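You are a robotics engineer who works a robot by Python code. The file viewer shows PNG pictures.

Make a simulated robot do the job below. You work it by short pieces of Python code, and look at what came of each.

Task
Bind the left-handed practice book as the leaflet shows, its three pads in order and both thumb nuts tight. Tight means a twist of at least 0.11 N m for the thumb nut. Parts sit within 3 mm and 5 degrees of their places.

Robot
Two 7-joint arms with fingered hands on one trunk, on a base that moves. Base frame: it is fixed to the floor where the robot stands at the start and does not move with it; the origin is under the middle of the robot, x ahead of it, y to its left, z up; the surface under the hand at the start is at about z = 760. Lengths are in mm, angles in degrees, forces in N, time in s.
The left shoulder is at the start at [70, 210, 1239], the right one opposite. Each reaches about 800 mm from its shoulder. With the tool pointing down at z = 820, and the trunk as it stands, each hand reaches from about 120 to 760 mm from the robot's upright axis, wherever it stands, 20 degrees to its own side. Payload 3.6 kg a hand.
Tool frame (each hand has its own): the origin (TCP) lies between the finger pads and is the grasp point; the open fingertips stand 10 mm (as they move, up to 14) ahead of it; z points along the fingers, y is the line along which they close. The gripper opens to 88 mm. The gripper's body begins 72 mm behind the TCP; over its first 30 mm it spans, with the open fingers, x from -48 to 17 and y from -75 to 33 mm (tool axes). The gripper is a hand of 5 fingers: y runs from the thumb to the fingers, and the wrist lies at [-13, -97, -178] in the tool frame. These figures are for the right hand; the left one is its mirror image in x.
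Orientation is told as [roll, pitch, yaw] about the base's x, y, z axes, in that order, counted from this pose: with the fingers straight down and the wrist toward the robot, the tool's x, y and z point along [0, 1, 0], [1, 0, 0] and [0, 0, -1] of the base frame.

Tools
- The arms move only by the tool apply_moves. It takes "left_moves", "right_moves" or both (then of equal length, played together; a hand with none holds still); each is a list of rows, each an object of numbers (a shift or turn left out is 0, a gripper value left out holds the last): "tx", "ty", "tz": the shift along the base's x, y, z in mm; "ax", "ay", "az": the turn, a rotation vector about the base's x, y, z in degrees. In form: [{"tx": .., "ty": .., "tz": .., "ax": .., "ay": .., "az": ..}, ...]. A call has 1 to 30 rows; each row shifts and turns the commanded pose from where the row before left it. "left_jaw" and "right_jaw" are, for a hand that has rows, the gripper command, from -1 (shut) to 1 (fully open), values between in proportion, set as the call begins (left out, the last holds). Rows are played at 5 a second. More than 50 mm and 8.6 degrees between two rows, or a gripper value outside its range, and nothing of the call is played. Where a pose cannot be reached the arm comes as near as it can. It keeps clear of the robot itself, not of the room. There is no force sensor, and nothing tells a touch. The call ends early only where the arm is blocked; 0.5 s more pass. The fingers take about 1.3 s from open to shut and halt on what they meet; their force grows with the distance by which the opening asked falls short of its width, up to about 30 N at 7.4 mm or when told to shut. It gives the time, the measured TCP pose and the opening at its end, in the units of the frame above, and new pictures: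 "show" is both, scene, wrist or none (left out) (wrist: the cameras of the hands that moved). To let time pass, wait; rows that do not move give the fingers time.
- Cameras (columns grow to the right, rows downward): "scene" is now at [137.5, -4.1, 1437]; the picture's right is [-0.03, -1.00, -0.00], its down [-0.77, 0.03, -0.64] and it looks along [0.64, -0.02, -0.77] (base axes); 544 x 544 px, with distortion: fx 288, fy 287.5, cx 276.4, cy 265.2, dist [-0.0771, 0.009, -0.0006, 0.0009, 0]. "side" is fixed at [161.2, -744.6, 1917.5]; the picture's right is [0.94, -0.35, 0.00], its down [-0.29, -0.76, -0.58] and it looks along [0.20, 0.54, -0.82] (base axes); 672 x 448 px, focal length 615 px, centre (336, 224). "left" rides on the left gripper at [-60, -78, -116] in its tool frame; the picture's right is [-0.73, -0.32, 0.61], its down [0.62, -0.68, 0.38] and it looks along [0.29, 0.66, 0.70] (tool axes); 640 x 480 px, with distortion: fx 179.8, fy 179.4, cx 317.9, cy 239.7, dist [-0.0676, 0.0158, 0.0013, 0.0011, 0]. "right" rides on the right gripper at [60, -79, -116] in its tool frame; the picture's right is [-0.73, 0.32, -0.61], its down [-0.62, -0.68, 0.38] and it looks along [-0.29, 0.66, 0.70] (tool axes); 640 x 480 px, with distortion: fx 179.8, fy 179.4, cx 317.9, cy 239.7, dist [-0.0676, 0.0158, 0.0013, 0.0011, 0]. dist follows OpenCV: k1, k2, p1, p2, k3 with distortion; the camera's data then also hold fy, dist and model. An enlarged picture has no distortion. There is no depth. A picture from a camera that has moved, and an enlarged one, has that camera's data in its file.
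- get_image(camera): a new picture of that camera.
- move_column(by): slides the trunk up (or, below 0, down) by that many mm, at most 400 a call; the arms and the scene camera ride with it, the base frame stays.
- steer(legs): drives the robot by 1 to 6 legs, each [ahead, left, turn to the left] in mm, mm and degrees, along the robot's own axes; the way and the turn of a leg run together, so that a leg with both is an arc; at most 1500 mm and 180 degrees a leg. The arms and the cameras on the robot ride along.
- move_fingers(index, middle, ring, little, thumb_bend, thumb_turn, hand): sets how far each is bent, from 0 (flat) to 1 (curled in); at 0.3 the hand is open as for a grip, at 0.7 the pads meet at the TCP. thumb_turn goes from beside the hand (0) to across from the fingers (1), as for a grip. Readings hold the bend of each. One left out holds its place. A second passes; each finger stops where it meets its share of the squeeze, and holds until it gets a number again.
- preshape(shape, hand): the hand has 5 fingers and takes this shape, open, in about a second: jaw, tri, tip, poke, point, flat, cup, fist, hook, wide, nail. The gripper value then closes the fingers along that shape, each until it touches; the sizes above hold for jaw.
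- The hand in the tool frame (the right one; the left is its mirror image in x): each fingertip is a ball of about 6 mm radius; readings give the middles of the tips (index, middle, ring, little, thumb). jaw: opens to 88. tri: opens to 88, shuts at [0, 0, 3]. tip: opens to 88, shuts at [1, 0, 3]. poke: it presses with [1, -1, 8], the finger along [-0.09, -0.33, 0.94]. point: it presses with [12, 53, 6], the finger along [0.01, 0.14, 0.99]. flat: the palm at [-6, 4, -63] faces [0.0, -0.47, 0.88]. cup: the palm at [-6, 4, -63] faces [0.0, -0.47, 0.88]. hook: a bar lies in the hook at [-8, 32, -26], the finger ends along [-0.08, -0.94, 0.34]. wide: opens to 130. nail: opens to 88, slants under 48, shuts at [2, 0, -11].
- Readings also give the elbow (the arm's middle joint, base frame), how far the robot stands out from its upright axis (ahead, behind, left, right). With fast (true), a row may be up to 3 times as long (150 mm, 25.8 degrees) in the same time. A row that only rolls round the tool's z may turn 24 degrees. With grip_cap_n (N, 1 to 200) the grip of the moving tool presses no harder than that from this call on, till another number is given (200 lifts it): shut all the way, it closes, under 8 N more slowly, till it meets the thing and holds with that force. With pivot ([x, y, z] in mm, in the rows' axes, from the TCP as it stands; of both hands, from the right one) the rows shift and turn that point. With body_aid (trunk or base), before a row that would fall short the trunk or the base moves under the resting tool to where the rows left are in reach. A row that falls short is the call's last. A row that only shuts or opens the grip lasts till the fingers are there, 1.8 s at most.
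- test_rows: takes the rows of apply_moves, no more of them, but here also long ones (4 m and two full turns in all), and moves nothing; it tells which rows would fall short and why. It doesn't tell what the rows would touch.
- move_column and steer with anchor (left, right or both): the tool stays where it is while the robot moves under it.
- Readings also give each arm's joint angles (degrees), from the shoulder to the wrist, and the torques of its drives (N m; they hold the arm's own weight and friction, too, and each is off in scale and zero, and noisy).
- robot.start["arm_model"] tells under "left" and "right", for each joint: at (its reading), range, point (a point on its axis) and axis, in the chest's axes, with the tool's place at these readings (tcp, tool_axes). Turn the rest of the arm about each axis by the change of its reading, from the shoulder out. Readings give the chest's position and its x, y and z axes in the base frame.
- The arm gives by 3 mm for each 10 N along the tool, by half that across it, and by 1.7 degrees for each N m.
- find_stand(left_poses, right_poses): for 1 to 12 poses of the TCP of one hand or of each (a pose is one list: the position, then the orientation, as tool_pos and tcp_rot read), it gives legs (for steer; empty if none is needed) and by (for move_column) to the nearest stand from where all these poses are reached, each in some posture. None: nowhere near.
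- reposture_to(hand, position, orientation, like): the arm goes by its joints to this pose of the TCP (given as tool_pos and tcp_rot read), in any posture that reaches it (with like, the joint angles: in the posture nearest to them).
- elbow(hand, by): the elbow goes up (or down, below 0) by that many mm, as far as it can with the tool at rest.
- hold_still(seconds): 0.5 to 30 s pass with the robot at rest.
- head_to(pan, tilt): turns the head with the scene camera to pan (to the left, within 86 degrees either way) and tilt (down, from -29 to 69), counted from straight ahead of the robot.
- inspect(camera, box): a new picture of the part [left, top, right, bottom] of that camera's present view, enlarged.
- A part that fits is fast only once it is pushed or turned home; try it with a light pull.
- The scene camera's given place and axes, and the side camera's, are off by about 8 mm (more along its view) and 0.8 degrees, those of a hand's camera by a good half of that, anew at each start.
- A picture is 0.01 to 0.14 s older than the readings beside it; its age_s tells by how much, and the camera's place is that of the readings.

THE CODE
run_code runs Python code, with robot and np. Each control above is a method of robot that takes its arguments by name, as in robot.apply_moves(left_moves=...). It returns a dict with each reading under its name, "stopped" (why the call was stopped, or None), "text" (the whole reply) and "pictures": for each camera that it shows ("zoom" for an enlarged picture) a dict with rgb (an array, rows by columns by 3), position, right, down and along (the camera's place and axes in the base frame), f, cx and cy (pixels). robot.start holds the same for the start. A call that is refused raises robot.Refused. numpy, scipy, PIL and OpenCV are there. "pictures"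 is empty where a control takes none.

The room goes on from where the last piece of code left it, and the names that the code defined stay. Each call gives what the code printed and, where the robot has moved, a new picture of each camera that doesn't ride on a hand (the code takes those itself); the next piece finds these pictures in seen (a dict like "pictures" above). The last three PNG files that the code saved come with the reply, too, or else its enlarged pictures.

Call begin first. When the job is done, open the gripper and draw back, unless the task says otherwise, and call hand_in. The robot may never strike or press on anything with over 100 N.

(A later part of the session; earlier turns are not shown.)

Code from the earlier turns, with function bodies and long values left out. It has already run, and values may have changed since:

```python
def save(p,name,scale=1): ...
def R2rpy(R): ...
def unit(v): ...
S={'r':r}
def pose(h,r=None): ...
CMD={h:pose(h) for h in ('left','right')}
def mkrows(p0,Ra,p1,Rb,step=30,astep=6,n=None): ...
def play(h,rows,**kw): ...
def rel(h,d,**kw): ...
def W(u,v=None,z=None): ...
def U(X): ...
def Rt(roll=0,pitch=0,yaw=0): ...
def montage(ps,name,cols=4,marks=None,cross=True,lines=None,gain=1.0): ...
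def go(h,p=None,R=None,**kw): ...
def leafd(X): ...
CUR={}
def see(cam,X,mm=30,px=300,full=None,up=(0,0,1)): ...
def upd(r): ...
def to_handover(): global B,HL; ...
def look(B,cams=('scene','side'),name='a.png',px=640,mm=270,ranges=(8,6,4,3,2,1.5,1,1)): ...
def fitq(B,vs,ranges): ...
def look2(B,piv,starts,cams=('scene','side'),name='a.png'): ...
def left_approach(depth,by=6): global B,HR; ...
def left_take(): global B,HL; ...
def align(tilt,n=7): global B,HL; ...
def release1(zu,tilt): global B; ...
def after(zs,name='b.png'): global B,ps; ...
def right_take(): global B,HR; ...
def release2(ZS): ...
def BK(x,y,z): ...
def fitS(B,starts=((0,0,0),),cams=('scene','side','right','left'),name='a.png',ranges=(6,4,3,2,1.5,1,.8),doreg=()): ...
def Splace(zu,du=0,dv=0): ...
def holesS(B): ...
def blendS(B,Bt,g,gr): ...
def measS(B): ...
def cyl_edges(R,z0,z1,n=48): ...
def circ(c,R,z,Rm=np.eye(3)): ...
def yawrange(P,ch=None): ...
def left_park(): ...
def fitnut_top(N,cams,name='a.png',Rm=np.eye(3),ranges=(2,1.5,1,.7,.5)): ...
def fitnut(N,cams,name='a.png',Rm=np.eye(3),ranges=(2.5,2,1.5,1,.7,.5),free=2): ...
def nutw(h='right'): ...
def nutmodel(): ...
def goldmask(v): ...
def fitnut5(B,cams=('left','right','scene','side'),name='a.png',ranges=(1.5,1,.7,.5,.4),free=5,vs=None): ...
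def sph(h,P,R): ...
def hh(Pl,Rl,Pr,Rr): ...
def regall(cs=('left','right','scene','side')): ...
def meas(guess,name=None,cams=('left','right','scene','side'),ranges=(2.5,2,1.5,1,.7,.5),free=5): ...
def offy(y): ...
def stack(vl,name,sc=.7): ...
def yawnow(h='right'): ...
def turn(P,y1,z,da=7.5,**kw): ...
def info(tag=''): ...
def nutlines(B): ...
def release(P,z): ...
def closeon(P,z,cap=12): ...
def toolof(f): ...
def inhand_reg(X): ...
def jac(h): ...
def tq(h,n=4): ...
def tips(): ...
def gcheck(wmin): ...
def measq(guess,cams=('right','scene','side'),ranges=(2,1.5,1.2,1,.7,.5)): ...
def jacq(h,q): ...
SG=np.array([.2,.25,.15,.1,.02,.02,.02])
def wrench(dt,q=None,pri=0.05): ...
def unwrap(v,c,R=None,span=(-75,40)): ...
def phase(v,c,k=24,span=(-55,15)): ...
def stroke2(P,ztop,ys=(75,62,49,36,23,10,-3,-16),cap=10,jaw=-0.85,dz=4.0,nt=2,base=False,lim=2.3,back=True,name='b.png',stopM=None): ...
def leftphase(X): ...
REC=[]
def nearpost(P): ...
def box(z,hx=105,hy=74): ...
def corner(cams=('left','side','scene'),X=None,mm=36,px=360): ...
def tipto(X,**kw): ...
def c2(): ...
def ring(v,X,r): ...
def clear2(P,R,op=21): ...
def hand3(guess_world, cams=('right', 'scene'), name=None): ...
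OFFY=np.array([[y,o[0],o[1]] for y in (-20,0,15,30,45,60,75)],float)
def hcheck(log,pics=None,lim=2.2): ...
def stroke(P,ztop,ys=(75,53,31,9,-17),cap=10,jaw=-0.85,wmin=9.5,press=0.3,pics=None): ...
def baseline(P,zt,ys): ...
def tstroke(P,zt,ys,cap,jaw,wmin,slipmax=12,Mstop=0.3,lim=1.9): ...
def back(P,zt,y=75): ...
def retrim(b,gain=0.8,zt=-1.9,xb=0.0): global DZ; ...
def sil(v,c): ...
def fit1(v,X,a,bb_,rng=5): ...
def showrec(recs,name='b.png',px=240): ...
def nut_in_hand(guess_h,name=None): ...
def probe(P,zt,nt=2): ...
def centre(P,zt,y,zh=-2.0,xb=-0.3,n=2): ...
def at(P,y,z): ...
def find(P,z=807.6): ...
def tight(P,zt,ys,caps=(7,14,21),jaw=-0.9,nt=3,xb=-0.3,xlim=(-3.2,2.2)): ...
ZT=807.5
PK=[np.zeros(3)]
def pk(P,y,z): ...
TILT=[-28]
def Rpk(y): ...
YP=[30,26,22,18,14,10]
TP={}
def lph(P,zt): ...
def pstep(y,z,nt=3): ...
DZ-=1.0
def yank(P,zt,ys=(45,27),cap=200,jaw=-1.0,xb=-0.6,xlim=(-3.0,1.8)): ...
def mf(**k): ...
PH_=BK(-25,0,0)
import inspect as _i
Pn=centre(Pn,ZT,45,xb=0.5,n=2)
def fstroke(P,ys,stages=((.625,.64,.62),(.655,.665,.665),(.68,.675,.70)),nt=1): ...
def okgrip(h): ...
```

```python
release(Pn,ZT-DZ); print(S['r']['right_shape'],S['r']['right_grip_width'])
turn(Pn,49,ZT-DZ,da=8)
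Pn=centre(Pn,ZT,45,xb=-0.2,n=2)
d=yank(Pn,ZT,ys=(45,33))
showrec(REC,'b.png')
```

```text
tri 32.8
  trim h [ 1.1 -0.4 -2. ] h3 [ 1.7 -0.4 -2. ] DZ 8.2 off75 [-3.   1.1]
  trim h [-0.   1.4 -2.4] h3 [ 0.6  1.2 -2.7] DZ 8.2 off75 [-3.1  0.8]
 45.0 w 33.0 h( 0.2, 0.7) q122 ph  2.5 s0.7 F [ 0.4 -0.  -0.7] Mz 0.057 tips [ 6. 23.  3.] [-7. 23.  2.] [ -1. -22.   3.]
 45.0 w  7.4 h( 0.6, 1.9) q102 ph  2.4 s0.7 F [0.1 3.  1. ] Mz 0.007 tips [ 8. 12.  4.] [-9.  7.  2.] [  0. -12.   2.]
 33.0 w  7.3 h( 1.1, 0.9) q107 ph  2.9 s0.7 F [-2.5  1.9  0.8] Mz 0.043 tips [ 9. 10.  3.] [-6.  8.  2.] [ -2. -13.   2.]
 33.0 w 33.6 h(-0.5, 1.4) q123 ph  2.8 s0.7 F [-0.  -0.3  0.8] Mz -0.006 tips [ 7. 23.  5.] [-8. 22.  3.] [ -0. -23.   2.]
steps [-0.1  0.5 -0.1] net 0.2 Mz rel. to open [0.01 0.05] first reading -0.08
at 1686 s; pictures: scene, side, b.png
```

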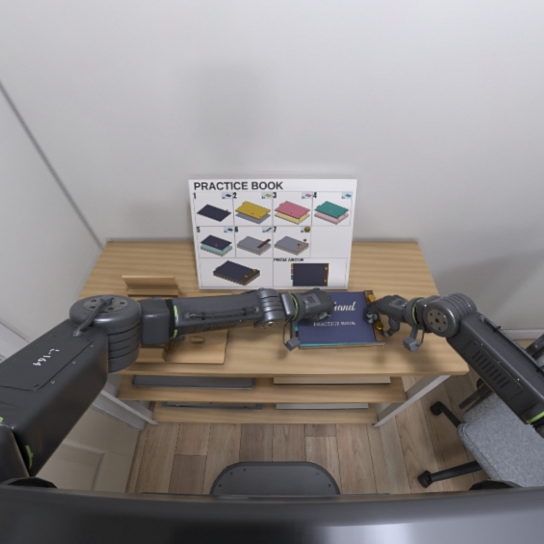

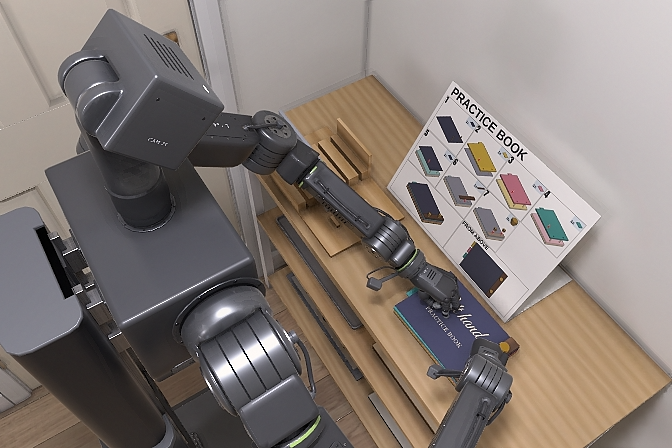

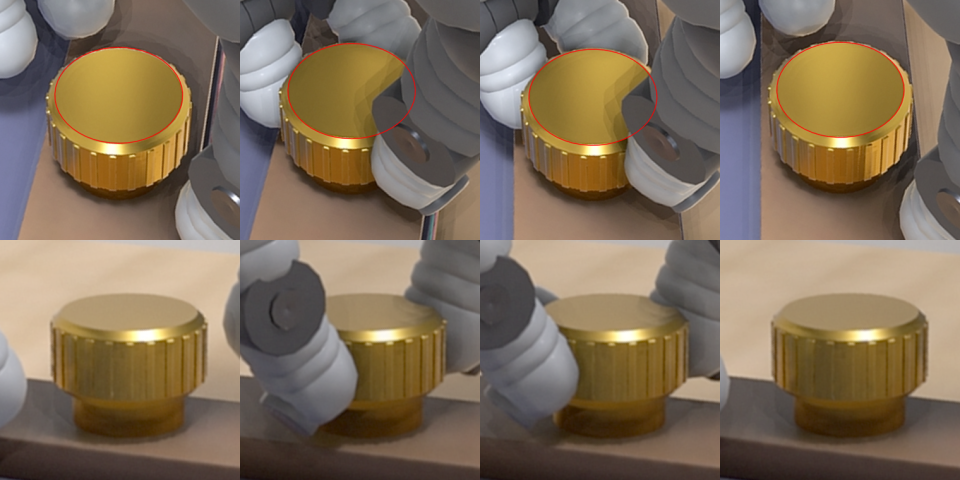

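```python
d=yank(Pn,ZT,ys=(45,36,28,21,15),xb=-0.3)
showrec(REC,'b.png')
for r in REC: print(r['y'],(r['t']-REC[-1]['t']).round(2))
```

```text
45.0 w 33.6 h(-0.2, 1.1) q122 ph  2.7 s0.7 F [ 0.5 -0.2 -0.6] Mz 0.070 tips [ 7. 23.  5.] [-8. 22.  3.] [ -0. -23.   2.]
 45.0 w  3.7 h( 3.9,-3.5) q82 ph  7.2 s0.1 F [-8.4 -4.4  1. ] Mz 0.051 tips [7. 2. 1.] [-6.  4. -1.] [-1.  3. -2.]
off centre
 45.0 w 34.5 h( 3.7,-3.1) q69 ph 10.1 s0.1 F [ 0.5  0.  -0.8] Mz 0.013 tips [ 7. 22.  3.] [-7. 23.  3.] [ -0. -24.   2.]
steps [-10.5   3. ] net -7.6 Mz rel. to open [0.04] first reading 0.00
45.0 [ 0.19  0.06  0.13 -0.08  0.01 -0.   -0.03]
45.0 [-3.15  2.53 -1.25 -0.97  0.01 -1.64 -0.  ]
45.0 [0. 0. 0. 0. 0. 0. 0.]
at 1695 s; pictures: scene, side, b.png
```

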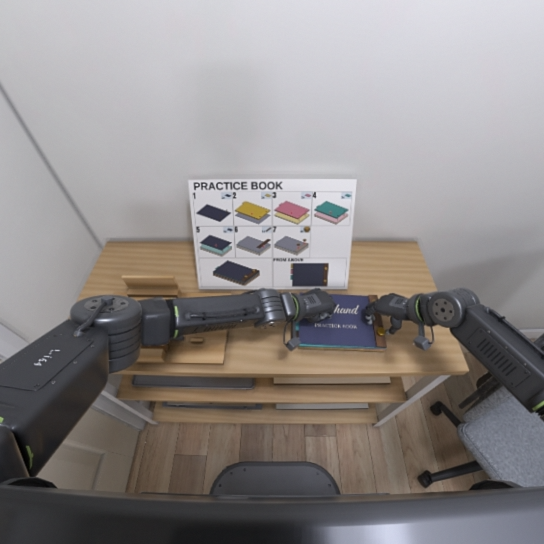

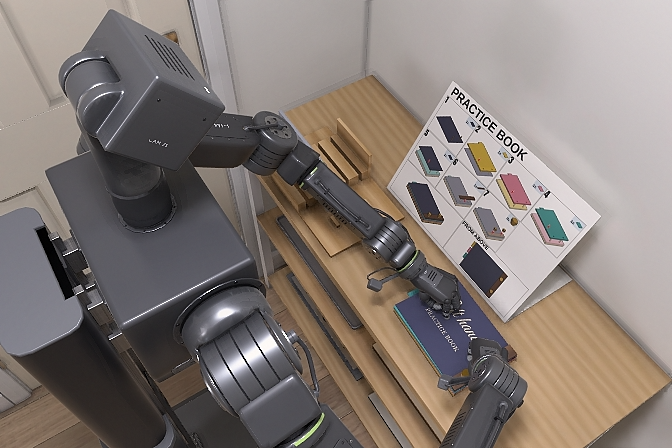

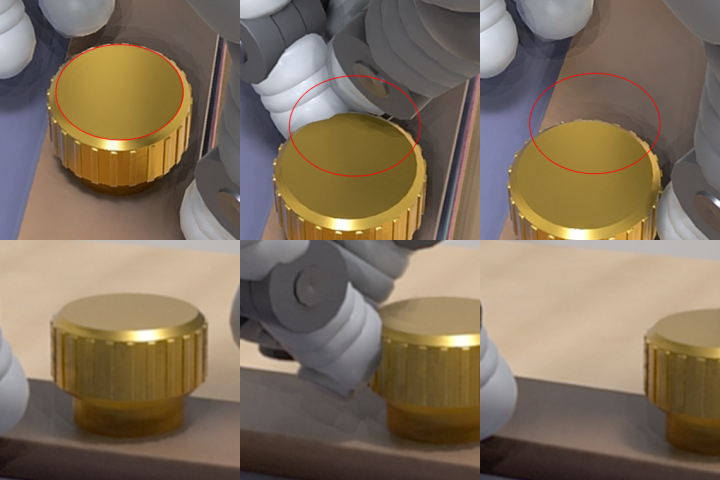

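```python
rel('right',[0,0,22],step=5)
upd(robot.hold_still(seconds=0.5))
x=np.r_[Pn[:2],807.5]+CMD['right'][1]@[14,-3,0]
b,vs=find(x); Pn=np.r_[b[0][:2],802.3]
montage(vs,'a.png',lines=nutlines(b),gain=1.3)
montage([see('scene',BK(-30,0,790),300,600),see('side',BK(-30,0,790),300,600)],'b.png')
```

```text
right pos [560.6, -416.3, 828.0] rpy [0.0, -0.1, 57.6] w 34.5 q [10.3, 51.7, -27.4, 101.2, 65.7, -51.4, -26.0] elb [277.2, -659.9, 1046.6] t 1697.0 
[(112, array([ 449.84, -521.1 ,  807.6 ])), (130, array([ 450.57, -521.38,  807.6 ]))] [ 450.64 -521.32  807.36] 255
at 1698 s; pictures: scene, side, a.png, b.png
```

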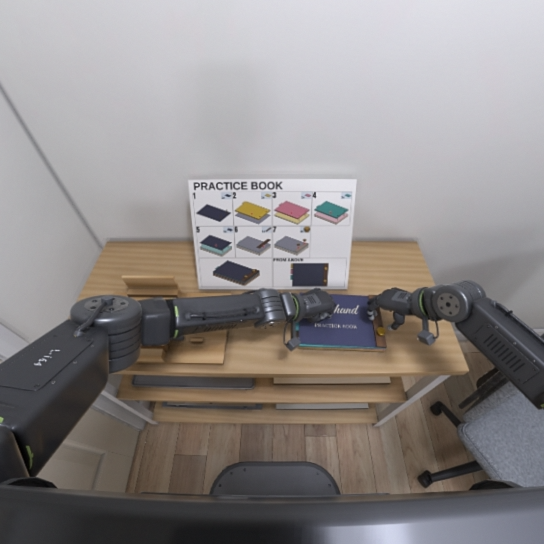

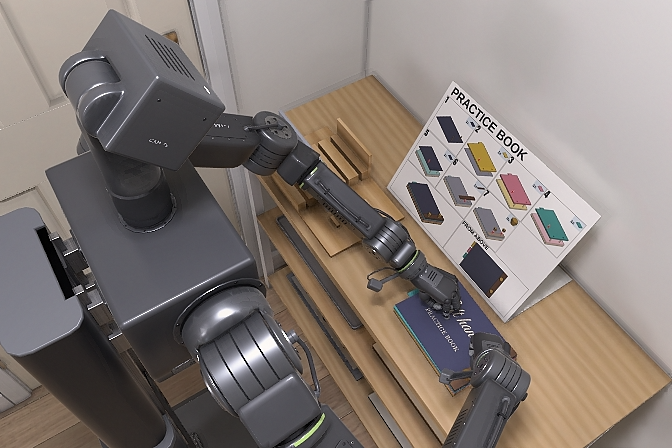

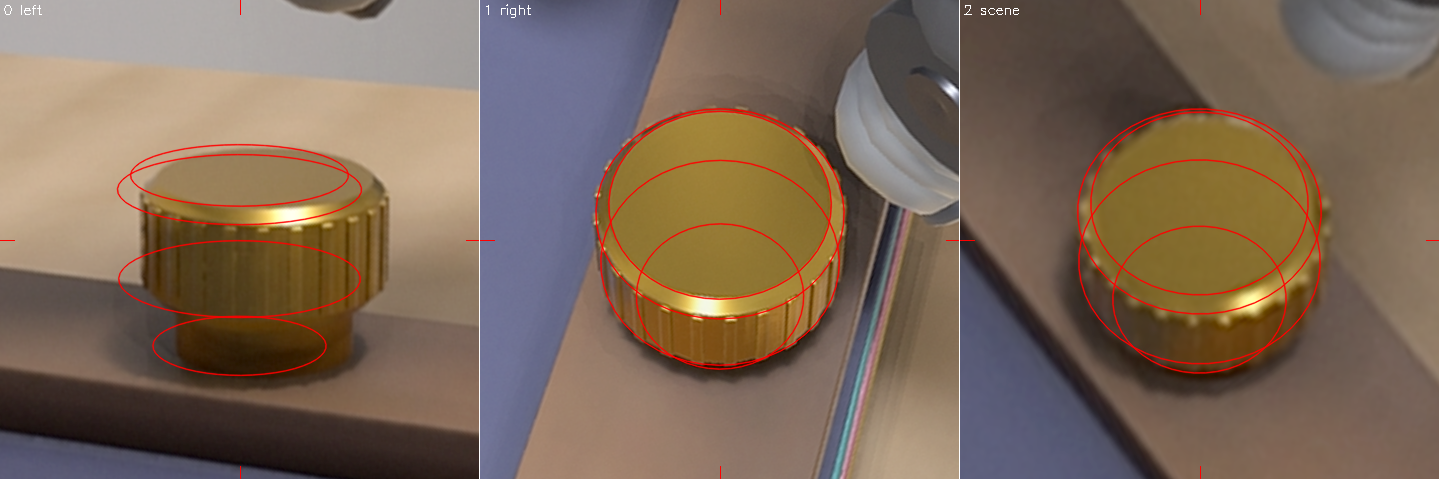

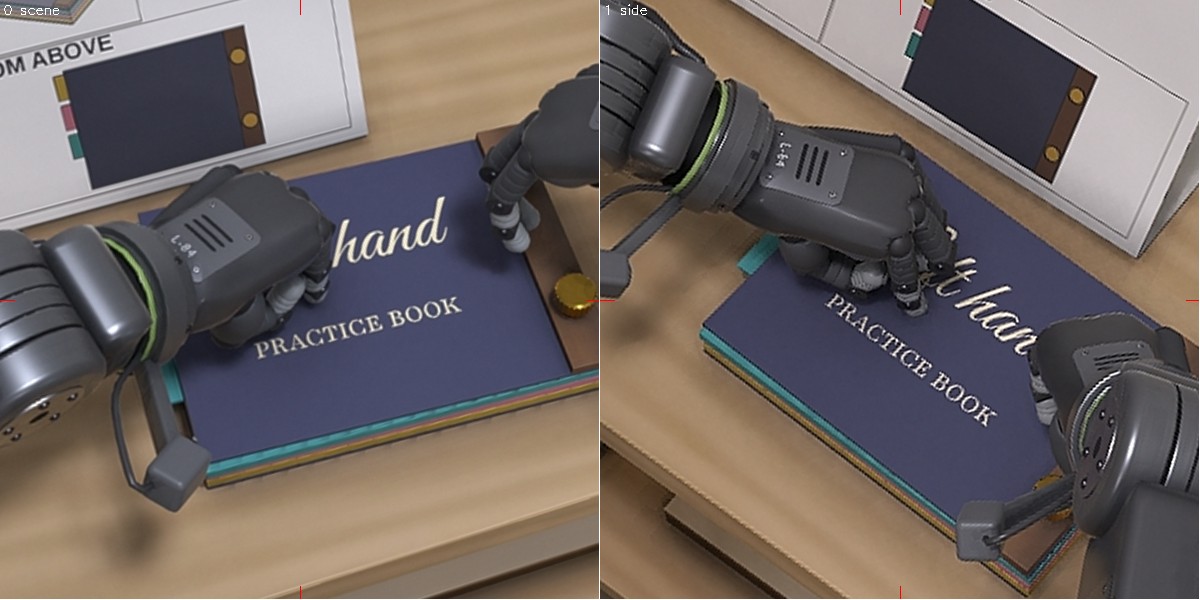

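```python
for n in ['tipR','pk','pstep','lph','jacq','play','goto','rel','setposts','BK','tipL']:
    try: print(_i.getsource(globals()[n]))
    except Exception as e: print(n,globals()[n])
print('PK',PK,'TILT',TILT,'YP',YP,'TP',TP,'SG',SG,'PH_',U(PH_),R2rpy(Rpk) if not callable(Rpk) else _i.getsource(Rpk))
```

```text
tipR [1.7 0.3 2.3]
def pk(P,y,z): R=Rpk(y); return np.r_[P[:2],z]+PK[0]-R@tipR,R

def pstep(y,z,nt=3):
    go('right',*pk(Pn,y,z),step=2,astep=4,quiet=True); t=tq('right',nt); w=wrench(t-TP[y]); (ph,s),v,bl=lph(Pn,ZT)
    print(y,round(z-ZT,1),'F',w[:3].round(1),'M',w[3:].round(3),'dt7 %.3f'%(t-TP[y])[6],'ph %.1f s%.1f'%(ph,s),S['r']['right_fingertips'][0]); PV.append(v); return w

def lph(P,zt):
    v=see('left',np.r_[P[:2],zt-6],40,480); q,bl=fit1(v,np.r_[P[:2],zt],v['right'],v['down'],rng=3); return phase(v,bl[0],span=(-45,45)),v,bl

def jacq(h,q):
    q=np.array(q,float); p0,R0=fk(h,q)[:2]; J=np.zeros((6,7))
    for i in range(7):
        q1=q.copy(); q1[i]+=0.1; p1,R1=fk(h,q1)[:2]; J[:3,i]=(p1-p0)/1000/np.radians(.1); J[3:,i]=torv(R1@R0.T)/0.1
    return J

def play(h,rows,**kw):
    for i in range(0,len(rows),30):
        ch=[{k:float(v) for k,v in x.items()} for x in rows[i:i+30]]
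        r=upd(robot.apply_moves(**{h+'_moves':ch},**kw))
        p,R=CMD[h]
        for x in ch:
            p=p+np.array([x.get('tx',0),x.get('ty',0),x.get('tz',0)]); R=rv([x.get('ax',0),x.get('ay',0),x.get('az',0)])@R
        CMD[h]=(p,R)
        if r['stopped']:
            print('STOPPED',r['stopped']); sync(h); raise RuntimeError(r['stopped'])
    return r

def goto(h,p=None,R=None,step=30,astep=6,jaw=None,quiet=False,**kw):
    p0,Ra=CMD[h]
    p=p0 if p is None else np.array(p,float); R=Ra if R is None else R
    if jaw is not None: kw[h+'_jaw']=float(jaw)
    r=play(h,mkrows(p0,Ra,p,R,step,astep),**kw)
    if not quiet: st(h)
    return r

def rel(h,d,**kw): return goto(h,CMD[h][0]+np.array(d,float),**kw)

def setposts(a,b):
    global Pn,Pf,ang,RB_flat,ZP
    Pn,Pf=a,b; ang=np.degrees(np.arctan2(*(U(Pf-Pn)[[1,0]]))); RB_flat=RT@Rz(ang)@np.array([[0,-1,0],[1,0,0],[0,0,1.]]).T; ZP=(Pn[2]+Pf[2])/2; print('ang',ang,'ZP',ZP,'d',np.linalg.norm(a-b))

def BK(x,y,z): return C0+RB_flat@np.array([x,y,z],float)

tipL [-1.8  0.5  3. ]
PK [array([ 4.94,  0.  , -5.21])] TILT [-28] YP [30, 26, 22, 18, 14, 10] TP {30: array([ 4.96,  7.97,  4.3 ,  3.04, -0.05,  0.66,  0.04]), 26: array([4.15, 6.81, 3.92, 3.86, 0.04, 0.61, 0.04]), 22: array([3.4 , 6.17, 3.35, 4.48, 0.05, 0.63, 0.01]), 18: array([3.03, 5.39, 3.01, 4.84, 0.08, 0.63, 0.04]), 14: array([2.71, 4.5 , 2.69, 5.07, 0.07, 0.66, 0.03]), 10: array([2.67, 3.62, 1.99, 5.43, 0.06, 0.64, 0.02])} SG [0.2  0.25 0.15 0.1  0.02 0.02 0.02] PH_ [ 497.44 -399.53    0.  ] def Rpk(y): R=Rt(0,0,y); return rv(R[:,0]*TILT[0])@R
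at 1698 s; pictures: none, as the robot has not moved
```

```python
rel('right',[0,0,25],step=10)
upd(robot.preshape(shape='poke',hand='right'))
go('right',*pk(Pn,30,ZT+35),step=15,astep=6)
go('right',*pk(Pn,30,ZT+12),step=8,astep=6)
upd(robot.hold_still(seconds=0.5))
regall(('right','scene'))
X=np.r_[Pn[:2],ZT+4]
montage([see('left',X,70,500),see('right',X,70,500),see('scene',X,70,500)],'a.png',gain=1.3)
p,R=pose('right'); print(U(p+R@np.array(S['r']['right_fingertips'][0])),U(Pn))
```

```text
right pos [561.4, -416.0, 851.8] rpy [0.0, -0.1, 57.6] w 34.5 q [11.0, 53.7, -26.2, 104.8, 66.2, -53.7, -23.2] elb [278.5, -669.9, 1056.9] t 1698.8 
right pos [548.4, -423.3, 844.8] rpy [-0.4, -27.6, 42.6] w 0.0 q [-15.5, 54.3, -14.8, 108.5, 72.8, -11.9, -29.9] elb [194.2, -690.8, 1052.9] t 1702.2 
right pos [547.4, -422.5, 822.2] rpy [-0.4, -27.6, 42.6] w 0.0 q [-13.5, 52.7, -18.5, 104.1, 84.0, -9.8, -43.1] elb [198.1, -681.5, 1044.5] t 1703.4 
[ 448.94 -522.72  818.88] [ 450.64 -521.32  802.3 ]
at 1704 s; pictures: scene, side, a.png
```

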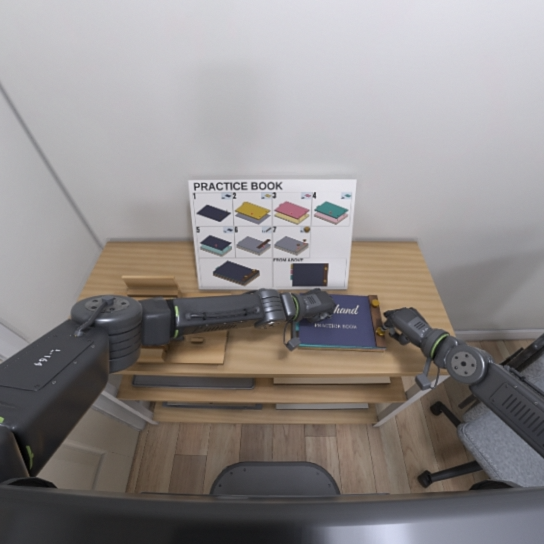

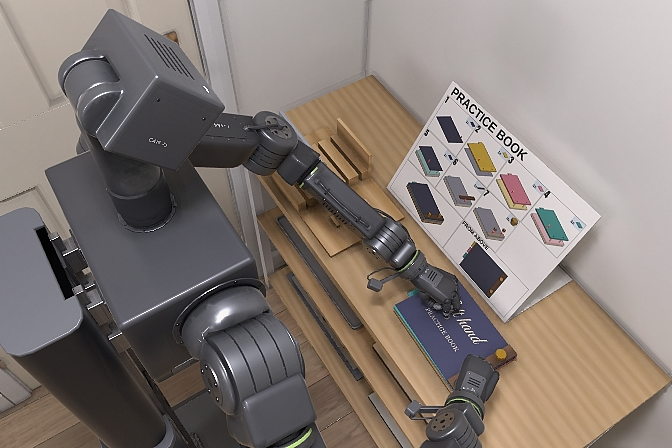

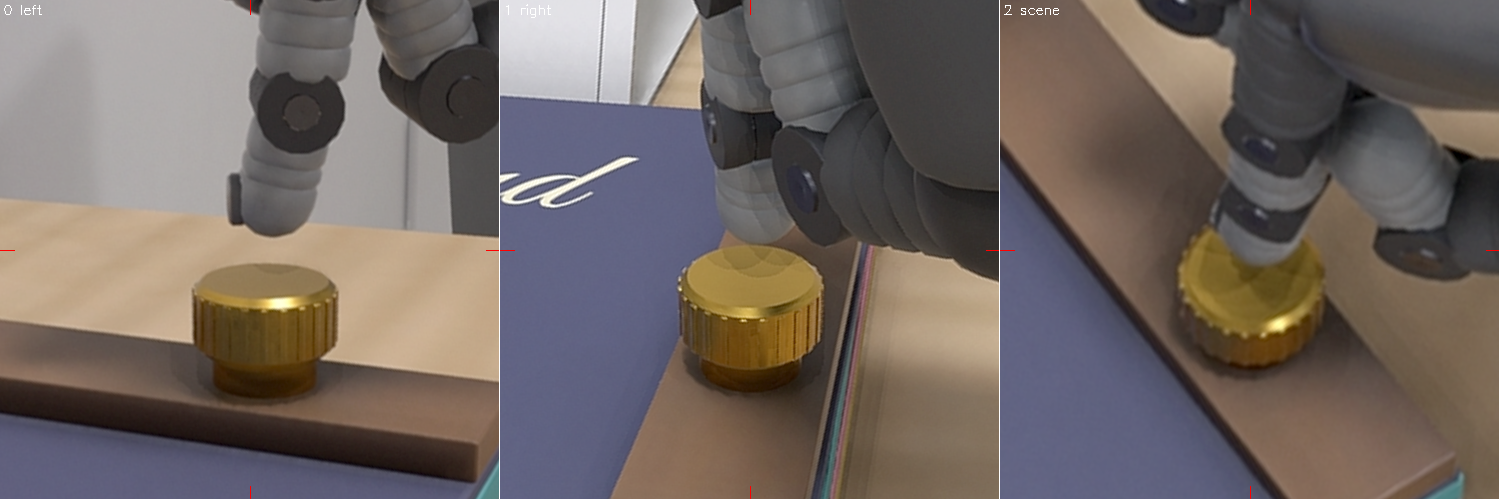

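```python
dv=unit(W(0.36,0.93,0)-W(0,0,0)); 
def pkd(s,z): 
    p,R=pk(Pn,30,z); return p+dv*s,R
BS={}
for s in (-5,-3,0,3,6):
    go('right',*pkd(s,ZT+9),step=3,quiet=True); BS[s]=tq('right',3)
def rd(s,z,nt=2):
    go('right',*pkd(s,z),step=1.5,quiet=True); t=tq('right',nt); ks=sorted(BS); base=np.array([np.interp(s,ks,[BS[k][j] for k in ks]) for j in range(7)]); w=wrench(t-base)
    p,R=pose('right'); ti=np.array(S['r']['right_fingertips'][0]); tw=U(p+R@ti)-U(Pn)
    print('s %4.1f z %4.1f'%(s,z-ZT),'F',w[:3].round(1),'Ft %.1f'%(w[:2]@[.36,.93]),'M',w[3:].round(2),'tip',ti,'along %.1f'%(tw[:2]@[.36,.93]),tw.round(1)); return w
go('right',*pkd(-4,ZT+9),step=3,quiet=True)
for z in (7,5,3,2): w=rd(-4,ZT+z)
for s in (-2.5,-1,0.5,2,3.5,5): w=rd(s,ZT+2)
go('right',*pkd(3,ZT+12),step=3,quiet=True)
```

```text
s -4.0 z  7.0 F [-0.7  0.1  0.6] Ft -0.1 M [-0.03 -0.01 -0.02] tip [ 2.4 -2.7  2.2] along -6.5 [-2.8 -6.  10.9]
s -4.0 z  5.0 F [ 1.   1.  -0.9] Ft 1.3 M [ 0.01 -0.01  0.04] tip [1.  1.2 3.4] along -3.8 [ 1.6 -4.7 10.7]
s -4.0 z  3.0 F [-1.7  0.1 -1.9] Ft -0.5 M [-0.02 -0.05 -0.01] tip [2.3 0.3 2.5] along -4.3 [ 0.1 -4.7  8.9]
s -4.0 z  2.0 F [ 0.4  1.  -6.5] Ft 1.1 M [-0.02 -0.03 -0.03] tip [1.3 1.4 2.9] along -4.2 [ 1.4 -5.   9. ]
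s -2.5 z  2.0 F [-0.2  1.5 -6.5] Ft 1.3 M [0.02 0.02 0.15] tip [ 1.9 -0.2  2.4] along -4.3 [ 0.9 -5.   9. ]
s -1.0 z  2.0 F [-2.9  0.6 -7. ] Ft -0.5 M [0.04 0.07 0.19] tip [ 1.7 -3.3  1.2] along -4.4 [-0.8 -4.4  9.8]
s  0.5 z  2.0 F [  3.1  -2.6 -11.1] Ft -1.3 M [-0.03  0.03  0.19] tip [ 3.2 -4.1 -0.6] along -2.3 [-4.8 -0.6 11.4]
s  2.0 z  2.0 F [ 2.9 -0.9 -9.9] Ft 0.2 M [-0.01 -0.    0.09] tip [ 3.8 -4.5  0.2] along -1.7 [-5.   0.  10.5]
s  3.5 z  2.0 F [  1.9   1.5 -10.3] Ft 2.1 M [0.02 0.02 0.13] tip [ 2.6 -6.2  0.1] along -4.1 [-4.  -2.8  9.1]
s  5.0 z  2.0 F [-0.1  3.4 -8.8] Ft 3.1 M [-0.01  0.02  0.02] tip [ 3.  -5.6 -1.9] along -3.0 [-3.7 -1.7 12. ]
at 1738 s; pictures: scene, side
```

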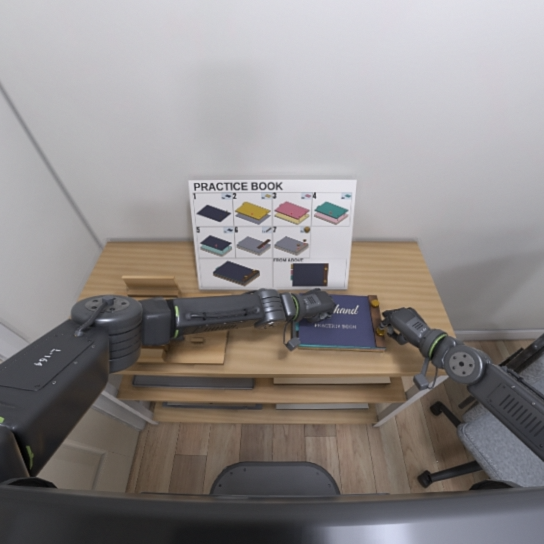

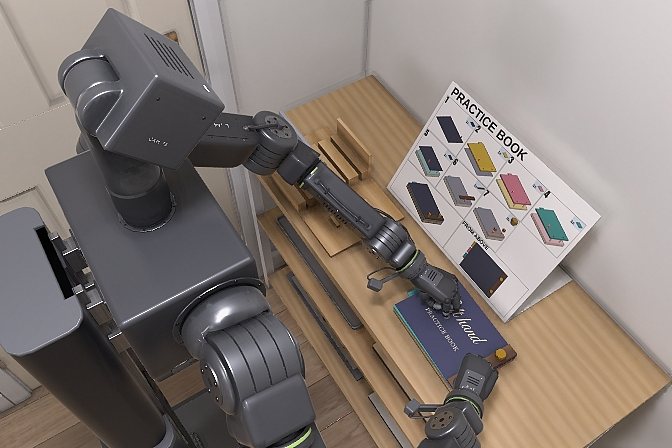

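```python
go('right',*pk(Pn,30,ZT+25),step=8,quiet=True)
TILT[0]=5
go('right',*pk(Pn,10,ZT+25),step=8,astep=5)
go('right',*pk(Pn,10,ZT+14),step=5)
upd(robot.hold_still(seconds=0.5))
regall(('right','scene','left'))
X=np.r_[Pn[:2],ZT+4]
montage([see('left',X,70,500),see('right',X,70,500),see('scene',X,70,500)],'a.png',gain=1.3)
p,R=pose('right'); print(U(p+R@np.array(S['r']['right_fingertips'][0]))-U(Pn),S['r']['right_fingertips'])
```

```text
right pos [549.3, -422.6, 836.2] rpy [0.2, 4.9, 22.5] w 0.0 q [-1.2, 33.9, -9.5, 112.8, 28.8, -70.9, 10.2] elb [227.3, -607.8, 980.3] t 1740.7 
right pos [550.7, -423.4, 824.6] rpy [0.4, 5.0, 22.5] w 0.0 q [-1.5, 33.4, -10.1, 111.0, 28.3, -69.0, 9.7] elb [223.9, -602.4, 981.2] t 1741.7 
left no reg 0
[ 3.44 -2.35 20.39] [[1.9, 0.3, 1.7], [-8.3, -3.3, -38.9], [-20.8, -6.0, -45.6], [-31.4, -7.8, -52.0], [5.4, -3.1, -34.6]]
at 1742 s; pictures: scene, side, a.png
```

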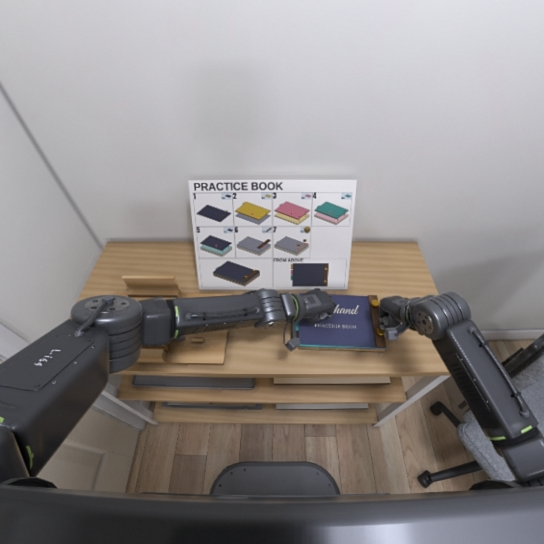

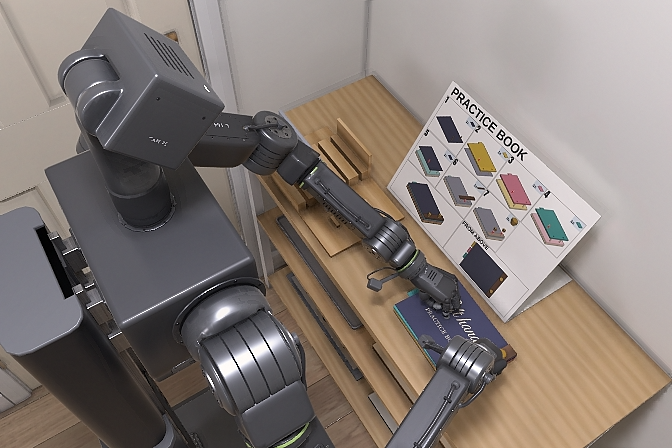

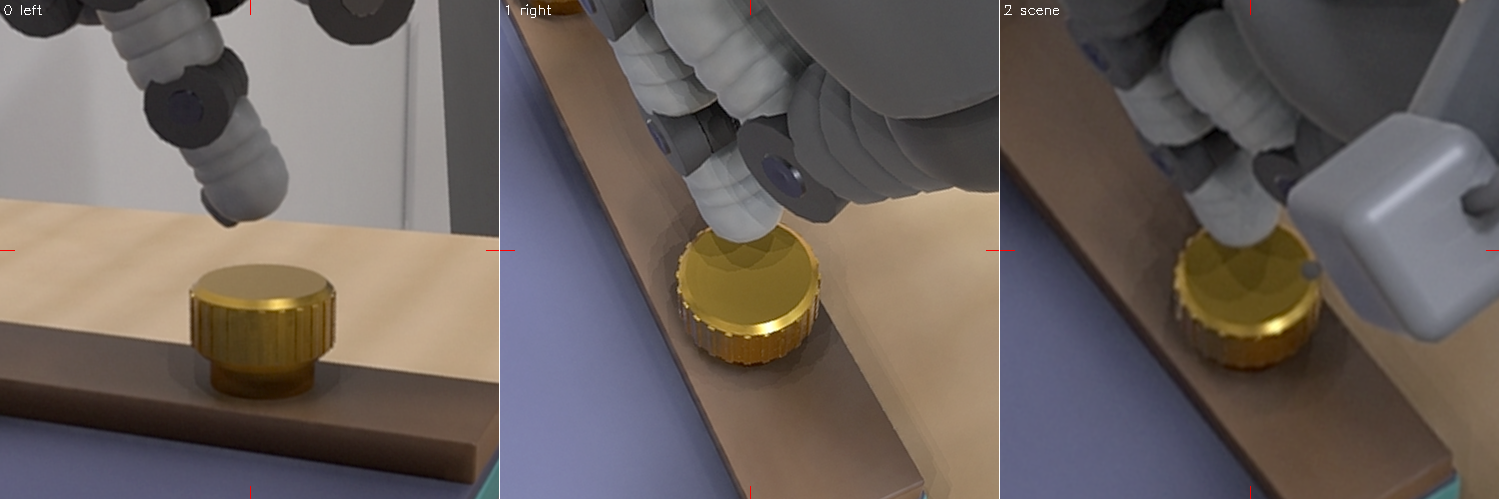

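```python
TILT[0]=-14
go('right',*pk(Pn,10,ZT+16),step=8,astep=5)
dv=-unit(np.r_[Rt(0,0,10)[:2,1],0]); du=U(dv)[:2]
def pkd(s,z): 
    p,R=pk(Pn,10,z); return p+dv*s+W(0,1.5,0)-W(0,0,0),R
BS={}
go('right',*pkd(-7,ZT+11),step=3,quiet=True)
for s in (-4,0,4,8,12):
    go('right',*pkd(s,ZT+11),step=3,quiet=True); BS[s]=tq('right',3)
PV=[]
def rd(s,z,nt=2,pic=True):
    go('right',*pkd(s,z),step=2,quiet=True); t=tq('right',nt); ks=sorted(BS); base=np.array([np.interp(s,ks,[BS[k][j] for k in ks]) for j in range(7)]); w=wrench(t-base)
    p,R=pose('right'); ti=np.array(S['r']['right_fingertips'][0]); tw=U(p+R@ti)-U(Pn)
    print('s %4.1f z %4.1f'%(s,z-ZT),'F',w[:3].round(1),'Ft %.1f'%(w[:2]@du),'M',w[3:].round(2),'tip',ti,'pose err',U(p-CMD['right'][0]).round(1),'tipw',tw.round(1))
    if pic: CUR.pop('left',None); PV.append(see('left',np.r_[Pn[:2],ZT+2],44,300))
    return w
go('right',*pkd(-6,ZT+11),step=3,quiet=True)
for z in (8,5,3,1.5): w=rd(-4,ZT+z)
montage(PV,'a.png',gain=1.3)
```

```text
right pos [548.3, -422.1, 825.9] rpy [0.0, -13.9, 22.4] w 0.0 q [-15.1, 31.6, -4.3, 114.9, 22.9, -43.8, 7.9] elb [159.7, -612.5, 980.5] t 1743.5 
s -4.0 z  8.0 F [ 0.6 -0.  -0.6] Ft -0.5 M [0.02 0.03 0.02] tip [1.9 0.3 1.7] pose err [-3.4  0.5  7.3] tipw [ 5.1  1.9 15.8]
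s -4.0 z  5.0 F [ 0.1  0.3 -0.3] Ft -0.2 M [-0.04  0.03 -0.03] tip [ 1.7 -0.8  2.1] pose err [-2.5  1.2  5.6] tipw [ 5.2  2.2 10.5]
s -4.0 z  3.0 F [ 1.5  0.1 -3.4] Ft -1.5 M [-0.01  0.03 -0.01] tip [ 2.4 -0.6  1.9] pose err [-3.2  2.   6.9] tipw [ 4.4  3.7 10. ]
s -4.0 z  1.5 F [ 0.5  0.1 -5.5] Ft -0.5 M [-0.    0.05  0.03] tip [2.1 2.  2.9] pose err [-2.7  0.5  8.9] tipw [ 7.7  2.4 10.2]
at 1765 s; pictures: scene, side, a.png
```

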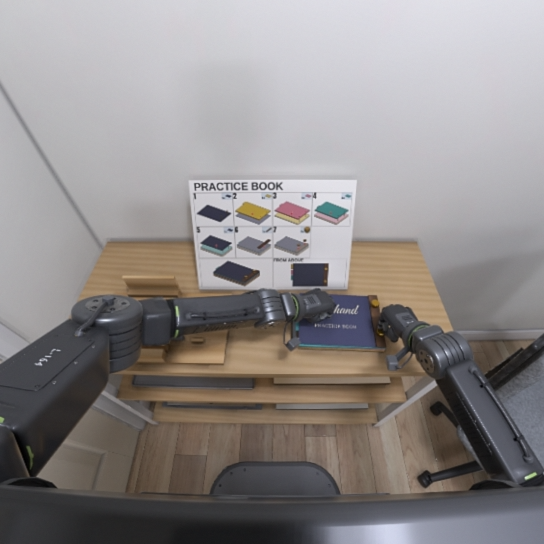

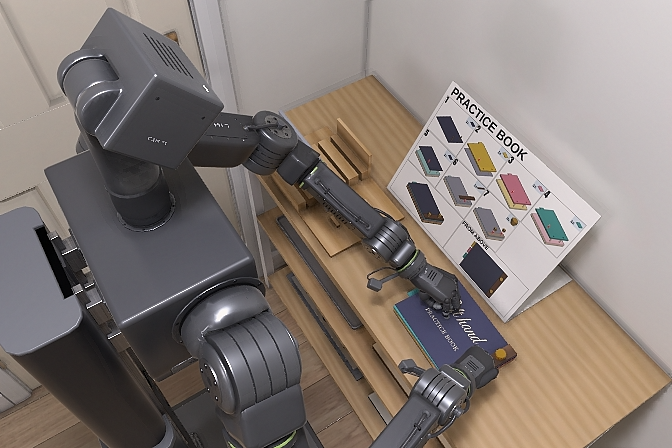

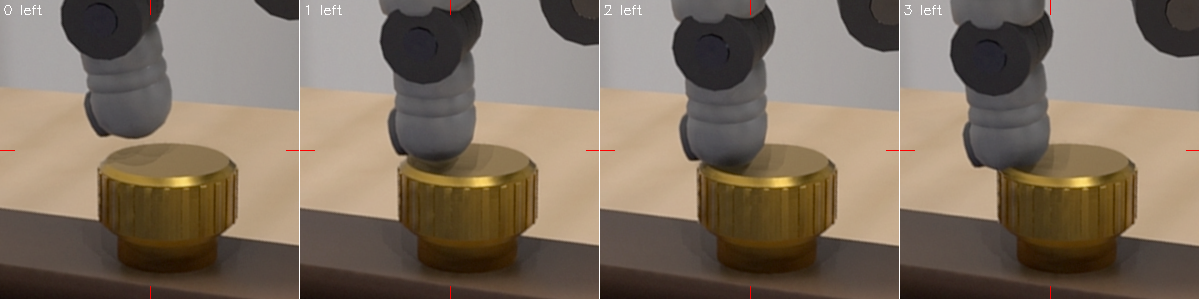

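```python
PV=[]
for s,z in ((-2,1.5),(0,1),(2,0),(4,-0.5),(6,-1),(8,-1),(10,-1)): w=rd(s,ZT+z)
go('right',*pkd(8,ZT+12),step=3,quiet=True)
montage(PV[:4],'a.png',gain=1.3); montage(PV[4:],'b.png',gain=1.3)
```

```text
s -2.0 z  1.5 F [-3.8  0.7 -3.1] Ft 3.6 M [ 0.   -0.01  0.04] tip [2.5 0.3 3. ] pose err [-2.   0.3  7.9] tipw [4.8 2.  8.7]
s  0.0 z  1.0 F [-2.3 -0.7 -5.5] Ft 2.4 M [0.01 0.01 0.07] tip [1.5 2.7 2.9] pose err [-3.2  1.   8.4] tipw [4.1 1.8 9.3]
s  2.0 z  0.0 F [-3.4 -0.5 -6.2] Ft 3.4 M [0.   0.01 0.01] tip [0.8 4.3 3.9] pose err [-1.5  1.2  9.1] tipw [5.7 1.3 8.5]
s  4.0 z -0.5 F [-6.8 -2.2 -7.3] Ft 7.1 M [ 0.01  0.05 -0.  ] tip [1.1 4.5 4.2] pose err [-0.1  1.3  9.5] tipw [5.4 1.4 8.2]
s  6.0 z -1.0 F [-9.2 -3.2 -7.1] Ft 9.6 M [0.07 0.04 0.05] tip [1.2 6.2 4. ] pose err [ 0.1  0.7 11. ] tipw [5.1 0.8 9.8]
s  8.0 z -1.0 F [-11.9  -7.3  -6.7] Ft 13.0 M [-0.04  0.02 -0.08] tip [0.7 2.  2.6] pose err [1.5 2.9 9.6] tipw [0.3 1.4 8.7]
s 10.0 z -1.0 F [-11.6  -5.8  -6.5] Ft 12.5 M [-0.    0.02  0.06] tip [ 1.9 -1.4  1.7] pose err [-0.4  1.7  9.6] tipw [-7.2  0.3  8.7]
at 1780 s; pictures: scene, side, a.png, b.png
```

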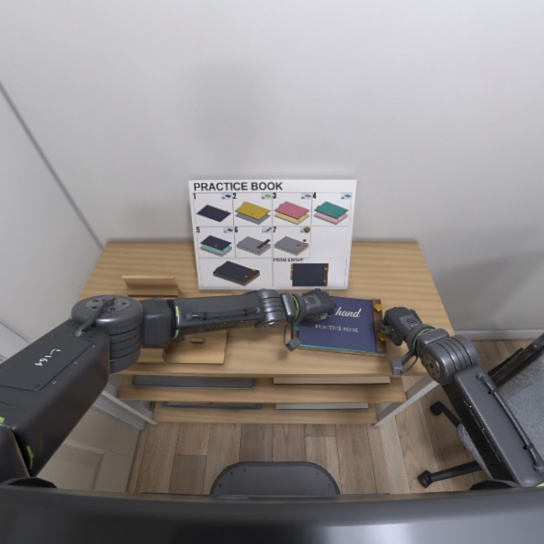

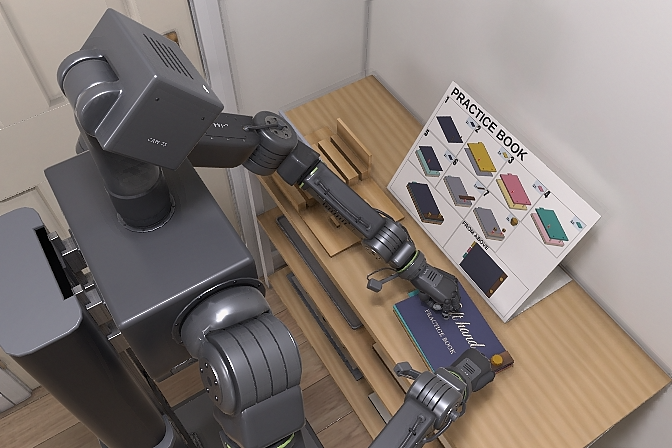

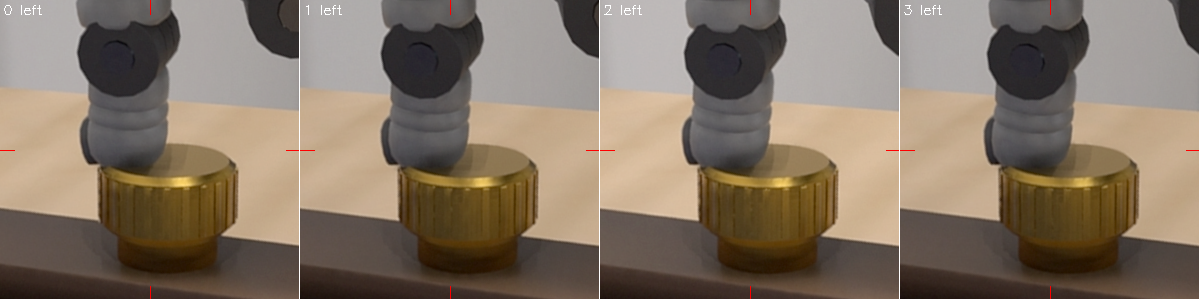

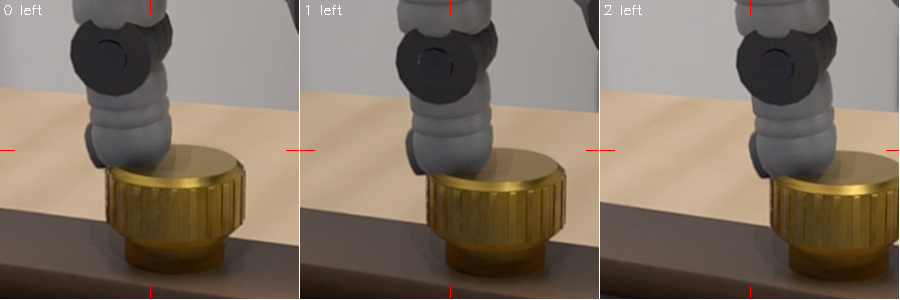

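```python
go('right',*pk(Pn,10,ZT+32),step=8,quiet=True)
TILT[0]=-12
go('right',*pk(Pn,66,ZT+32),step=8,astep=7)
upd(robot.hold_still(seconds=0.5))
b,vs=find(Pn+W(-7,-2,0)-W(0,0,0)); Pn=np.r_[b[0][:2],802.3]
montage(vs,'a.png',lines=nutlines(b),gain=1.3)
montage([see('scene',BK(-10,0,790),330,600),see('side',BK(-10,0,790),330,600)],'b.png')
p,R=pose('left'); print('left tip',U(p+R@np.array(S['r']['left_fingertips'][0])),S['r']['left_fingertips'][0])
```

```text
right pos [549.9, -421.4, 843.1] rpy [-0.3, -12.3, 78.6] w 0.0 q [9.3, 53.9, -24.2, 93.7, 98.2, -54.5, -67.7] elb [271.2, -671.7, 1056.6] t 1783.4 
[(119, array([ 437.25, -520.34,  807.6 ])), (127, array([ 437.89, -520.58,  807.6 ]))] [ 437.91 -520.43  807.38] 259
left tip [ 497.11 -404.39  790.66] [-1.7, 3.4, 3.0]
at 1784 s; pictures: scene, side, a.png, b.png
```

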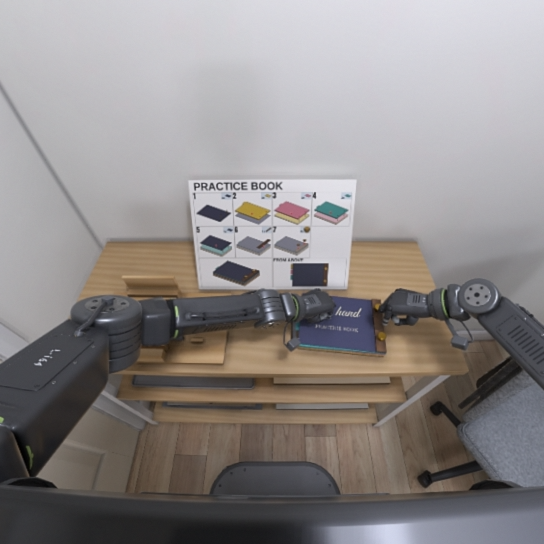

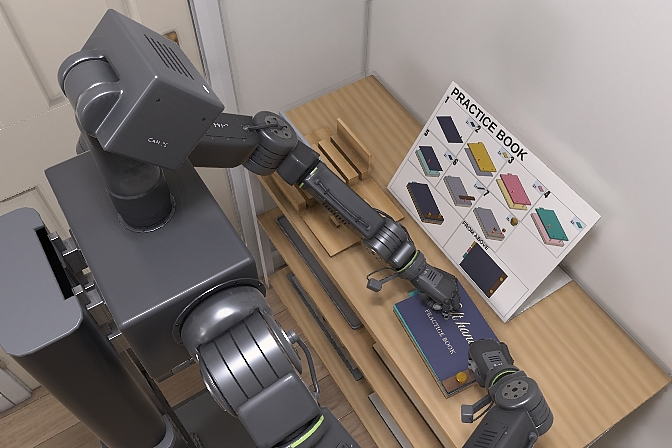

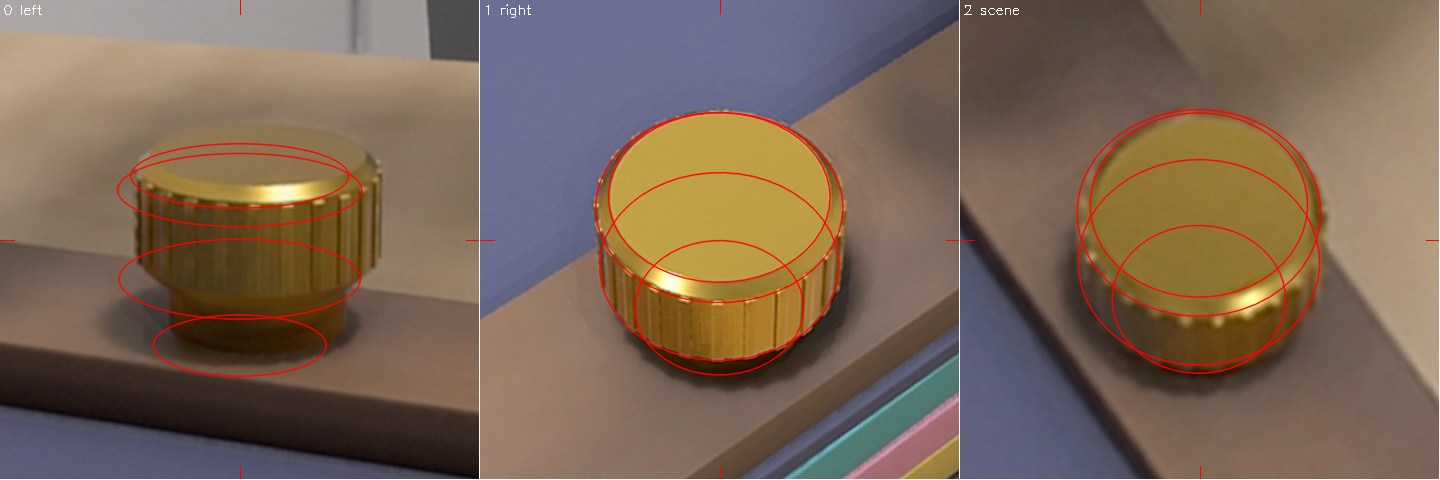

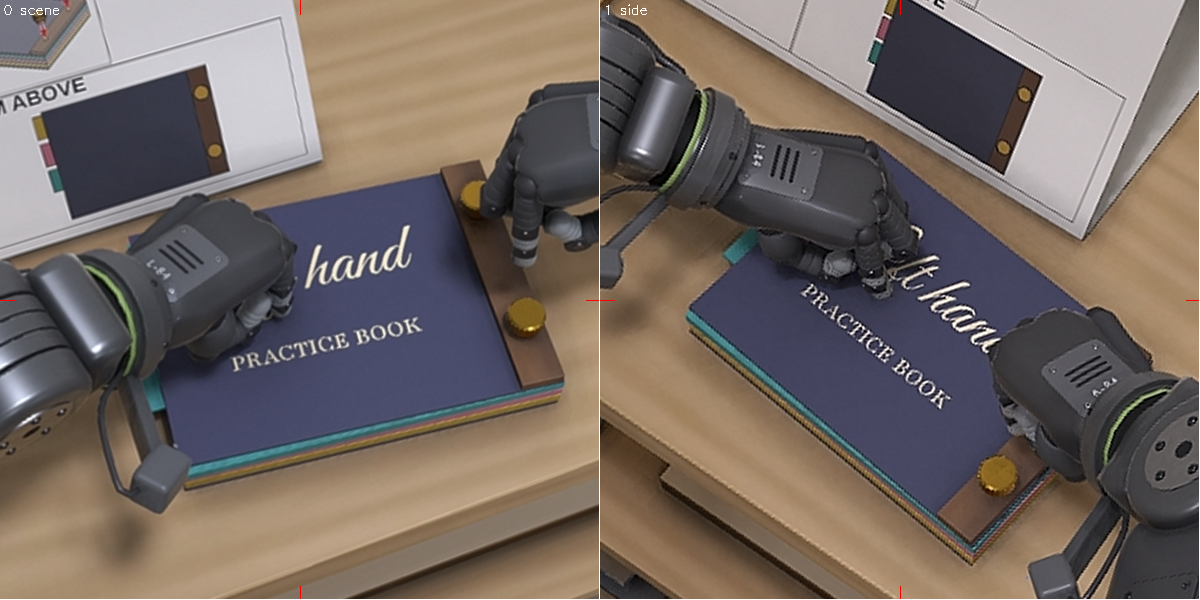

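```python
YW=63
dv=-unit(np.r_[Rt(0,0,YW)[:2,1],0]); du=U(dv)[:2]; dx=np.cross([0,0,1.],dv)   # dx: offset side giving CW twist
print(du,U(dx))
PO=[np.zeros(3)]
def pkd(s,z,b=0): 
    p,R=pk(Pn,YW,z); return p+dv*s+dx*b+PO[0],R
go('right',*pkd(-4,ZT+20),step=6,astep=4,quiet=True)
BS={}
go('right',*pkd(-7,ZT+11),step=3,quiet=True)
for s in (-4,0,4,8,12,16):
    go('right',*pkd(s,ZT+11),step=3,quiet=True); BS[s]=tq('right',3)
def rd(s,z,b=0,nt=2,pic=True):
    go('right',*pkd(s,z,b),step=2,quiet=True); t=tq('right',nt); ks=sorted(BS); base=np.array([np.interp(s,ks,[BS[k][j] for k in ks]) for j in range(7)]); w=wrench(t-base,pri=0.02)
    p,R=pose('right'); ti=np.array(S['r']['right_fingertips'][0]); tw=p+R@ti-Pn
    print('s %4.1f z %4.1f b %4.1f'%(s,z-ZT,b),'N %.1f Ft %.1f Fx %.1f'%(-w[2],w[:2]@du,w[:2]@U(dx)[:2]),'M',w[3:].round(2),'tip',ti,'tipw s %.1f b %.1f z %.1f'%(tw@dv,tw@dx,tw[2]))
    if pic:
        for c in ('left','scene','right'): CUR.pop(c,None)
        PV.append([see(c,np.r_[Pn[:2],ZT+2],44,260) for c in ('left','scene','right')])
    return w
def showpv(name='a.png'):
    im=np.hstack([np.vstack([np.clip(v['rgb']*1.3,0,255).astype('u1') for v in x]) for x in PV]); save(im,name)
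PV=[]
go('right',*pkd(-4,ZT+11),step=3,quiet=True)
for z in (7,5): w=rd(-1,ZT+z)
showpv()
```

```text
[-0.45 -0.89] [ 0.89 -0.45  0.  ]
s -1.0 z  7.0 b  0.0 N 0.4 Ft -0.1 Fx 0.0 M [-0. -0.  0.] tip [2.  0.8 3.4] tipw s -1.9 b 1.5 z 13.4
s -1.0 z  5.0 b  0.0 N 0.2 Ft -0.2 Fx -0.0 M [-0. -0. -0.] tip [2.  0.8 3.4] tipw s -2.7 b 1.1 z 10.9
at 1806 s; pictures: scene, side, a.png
```

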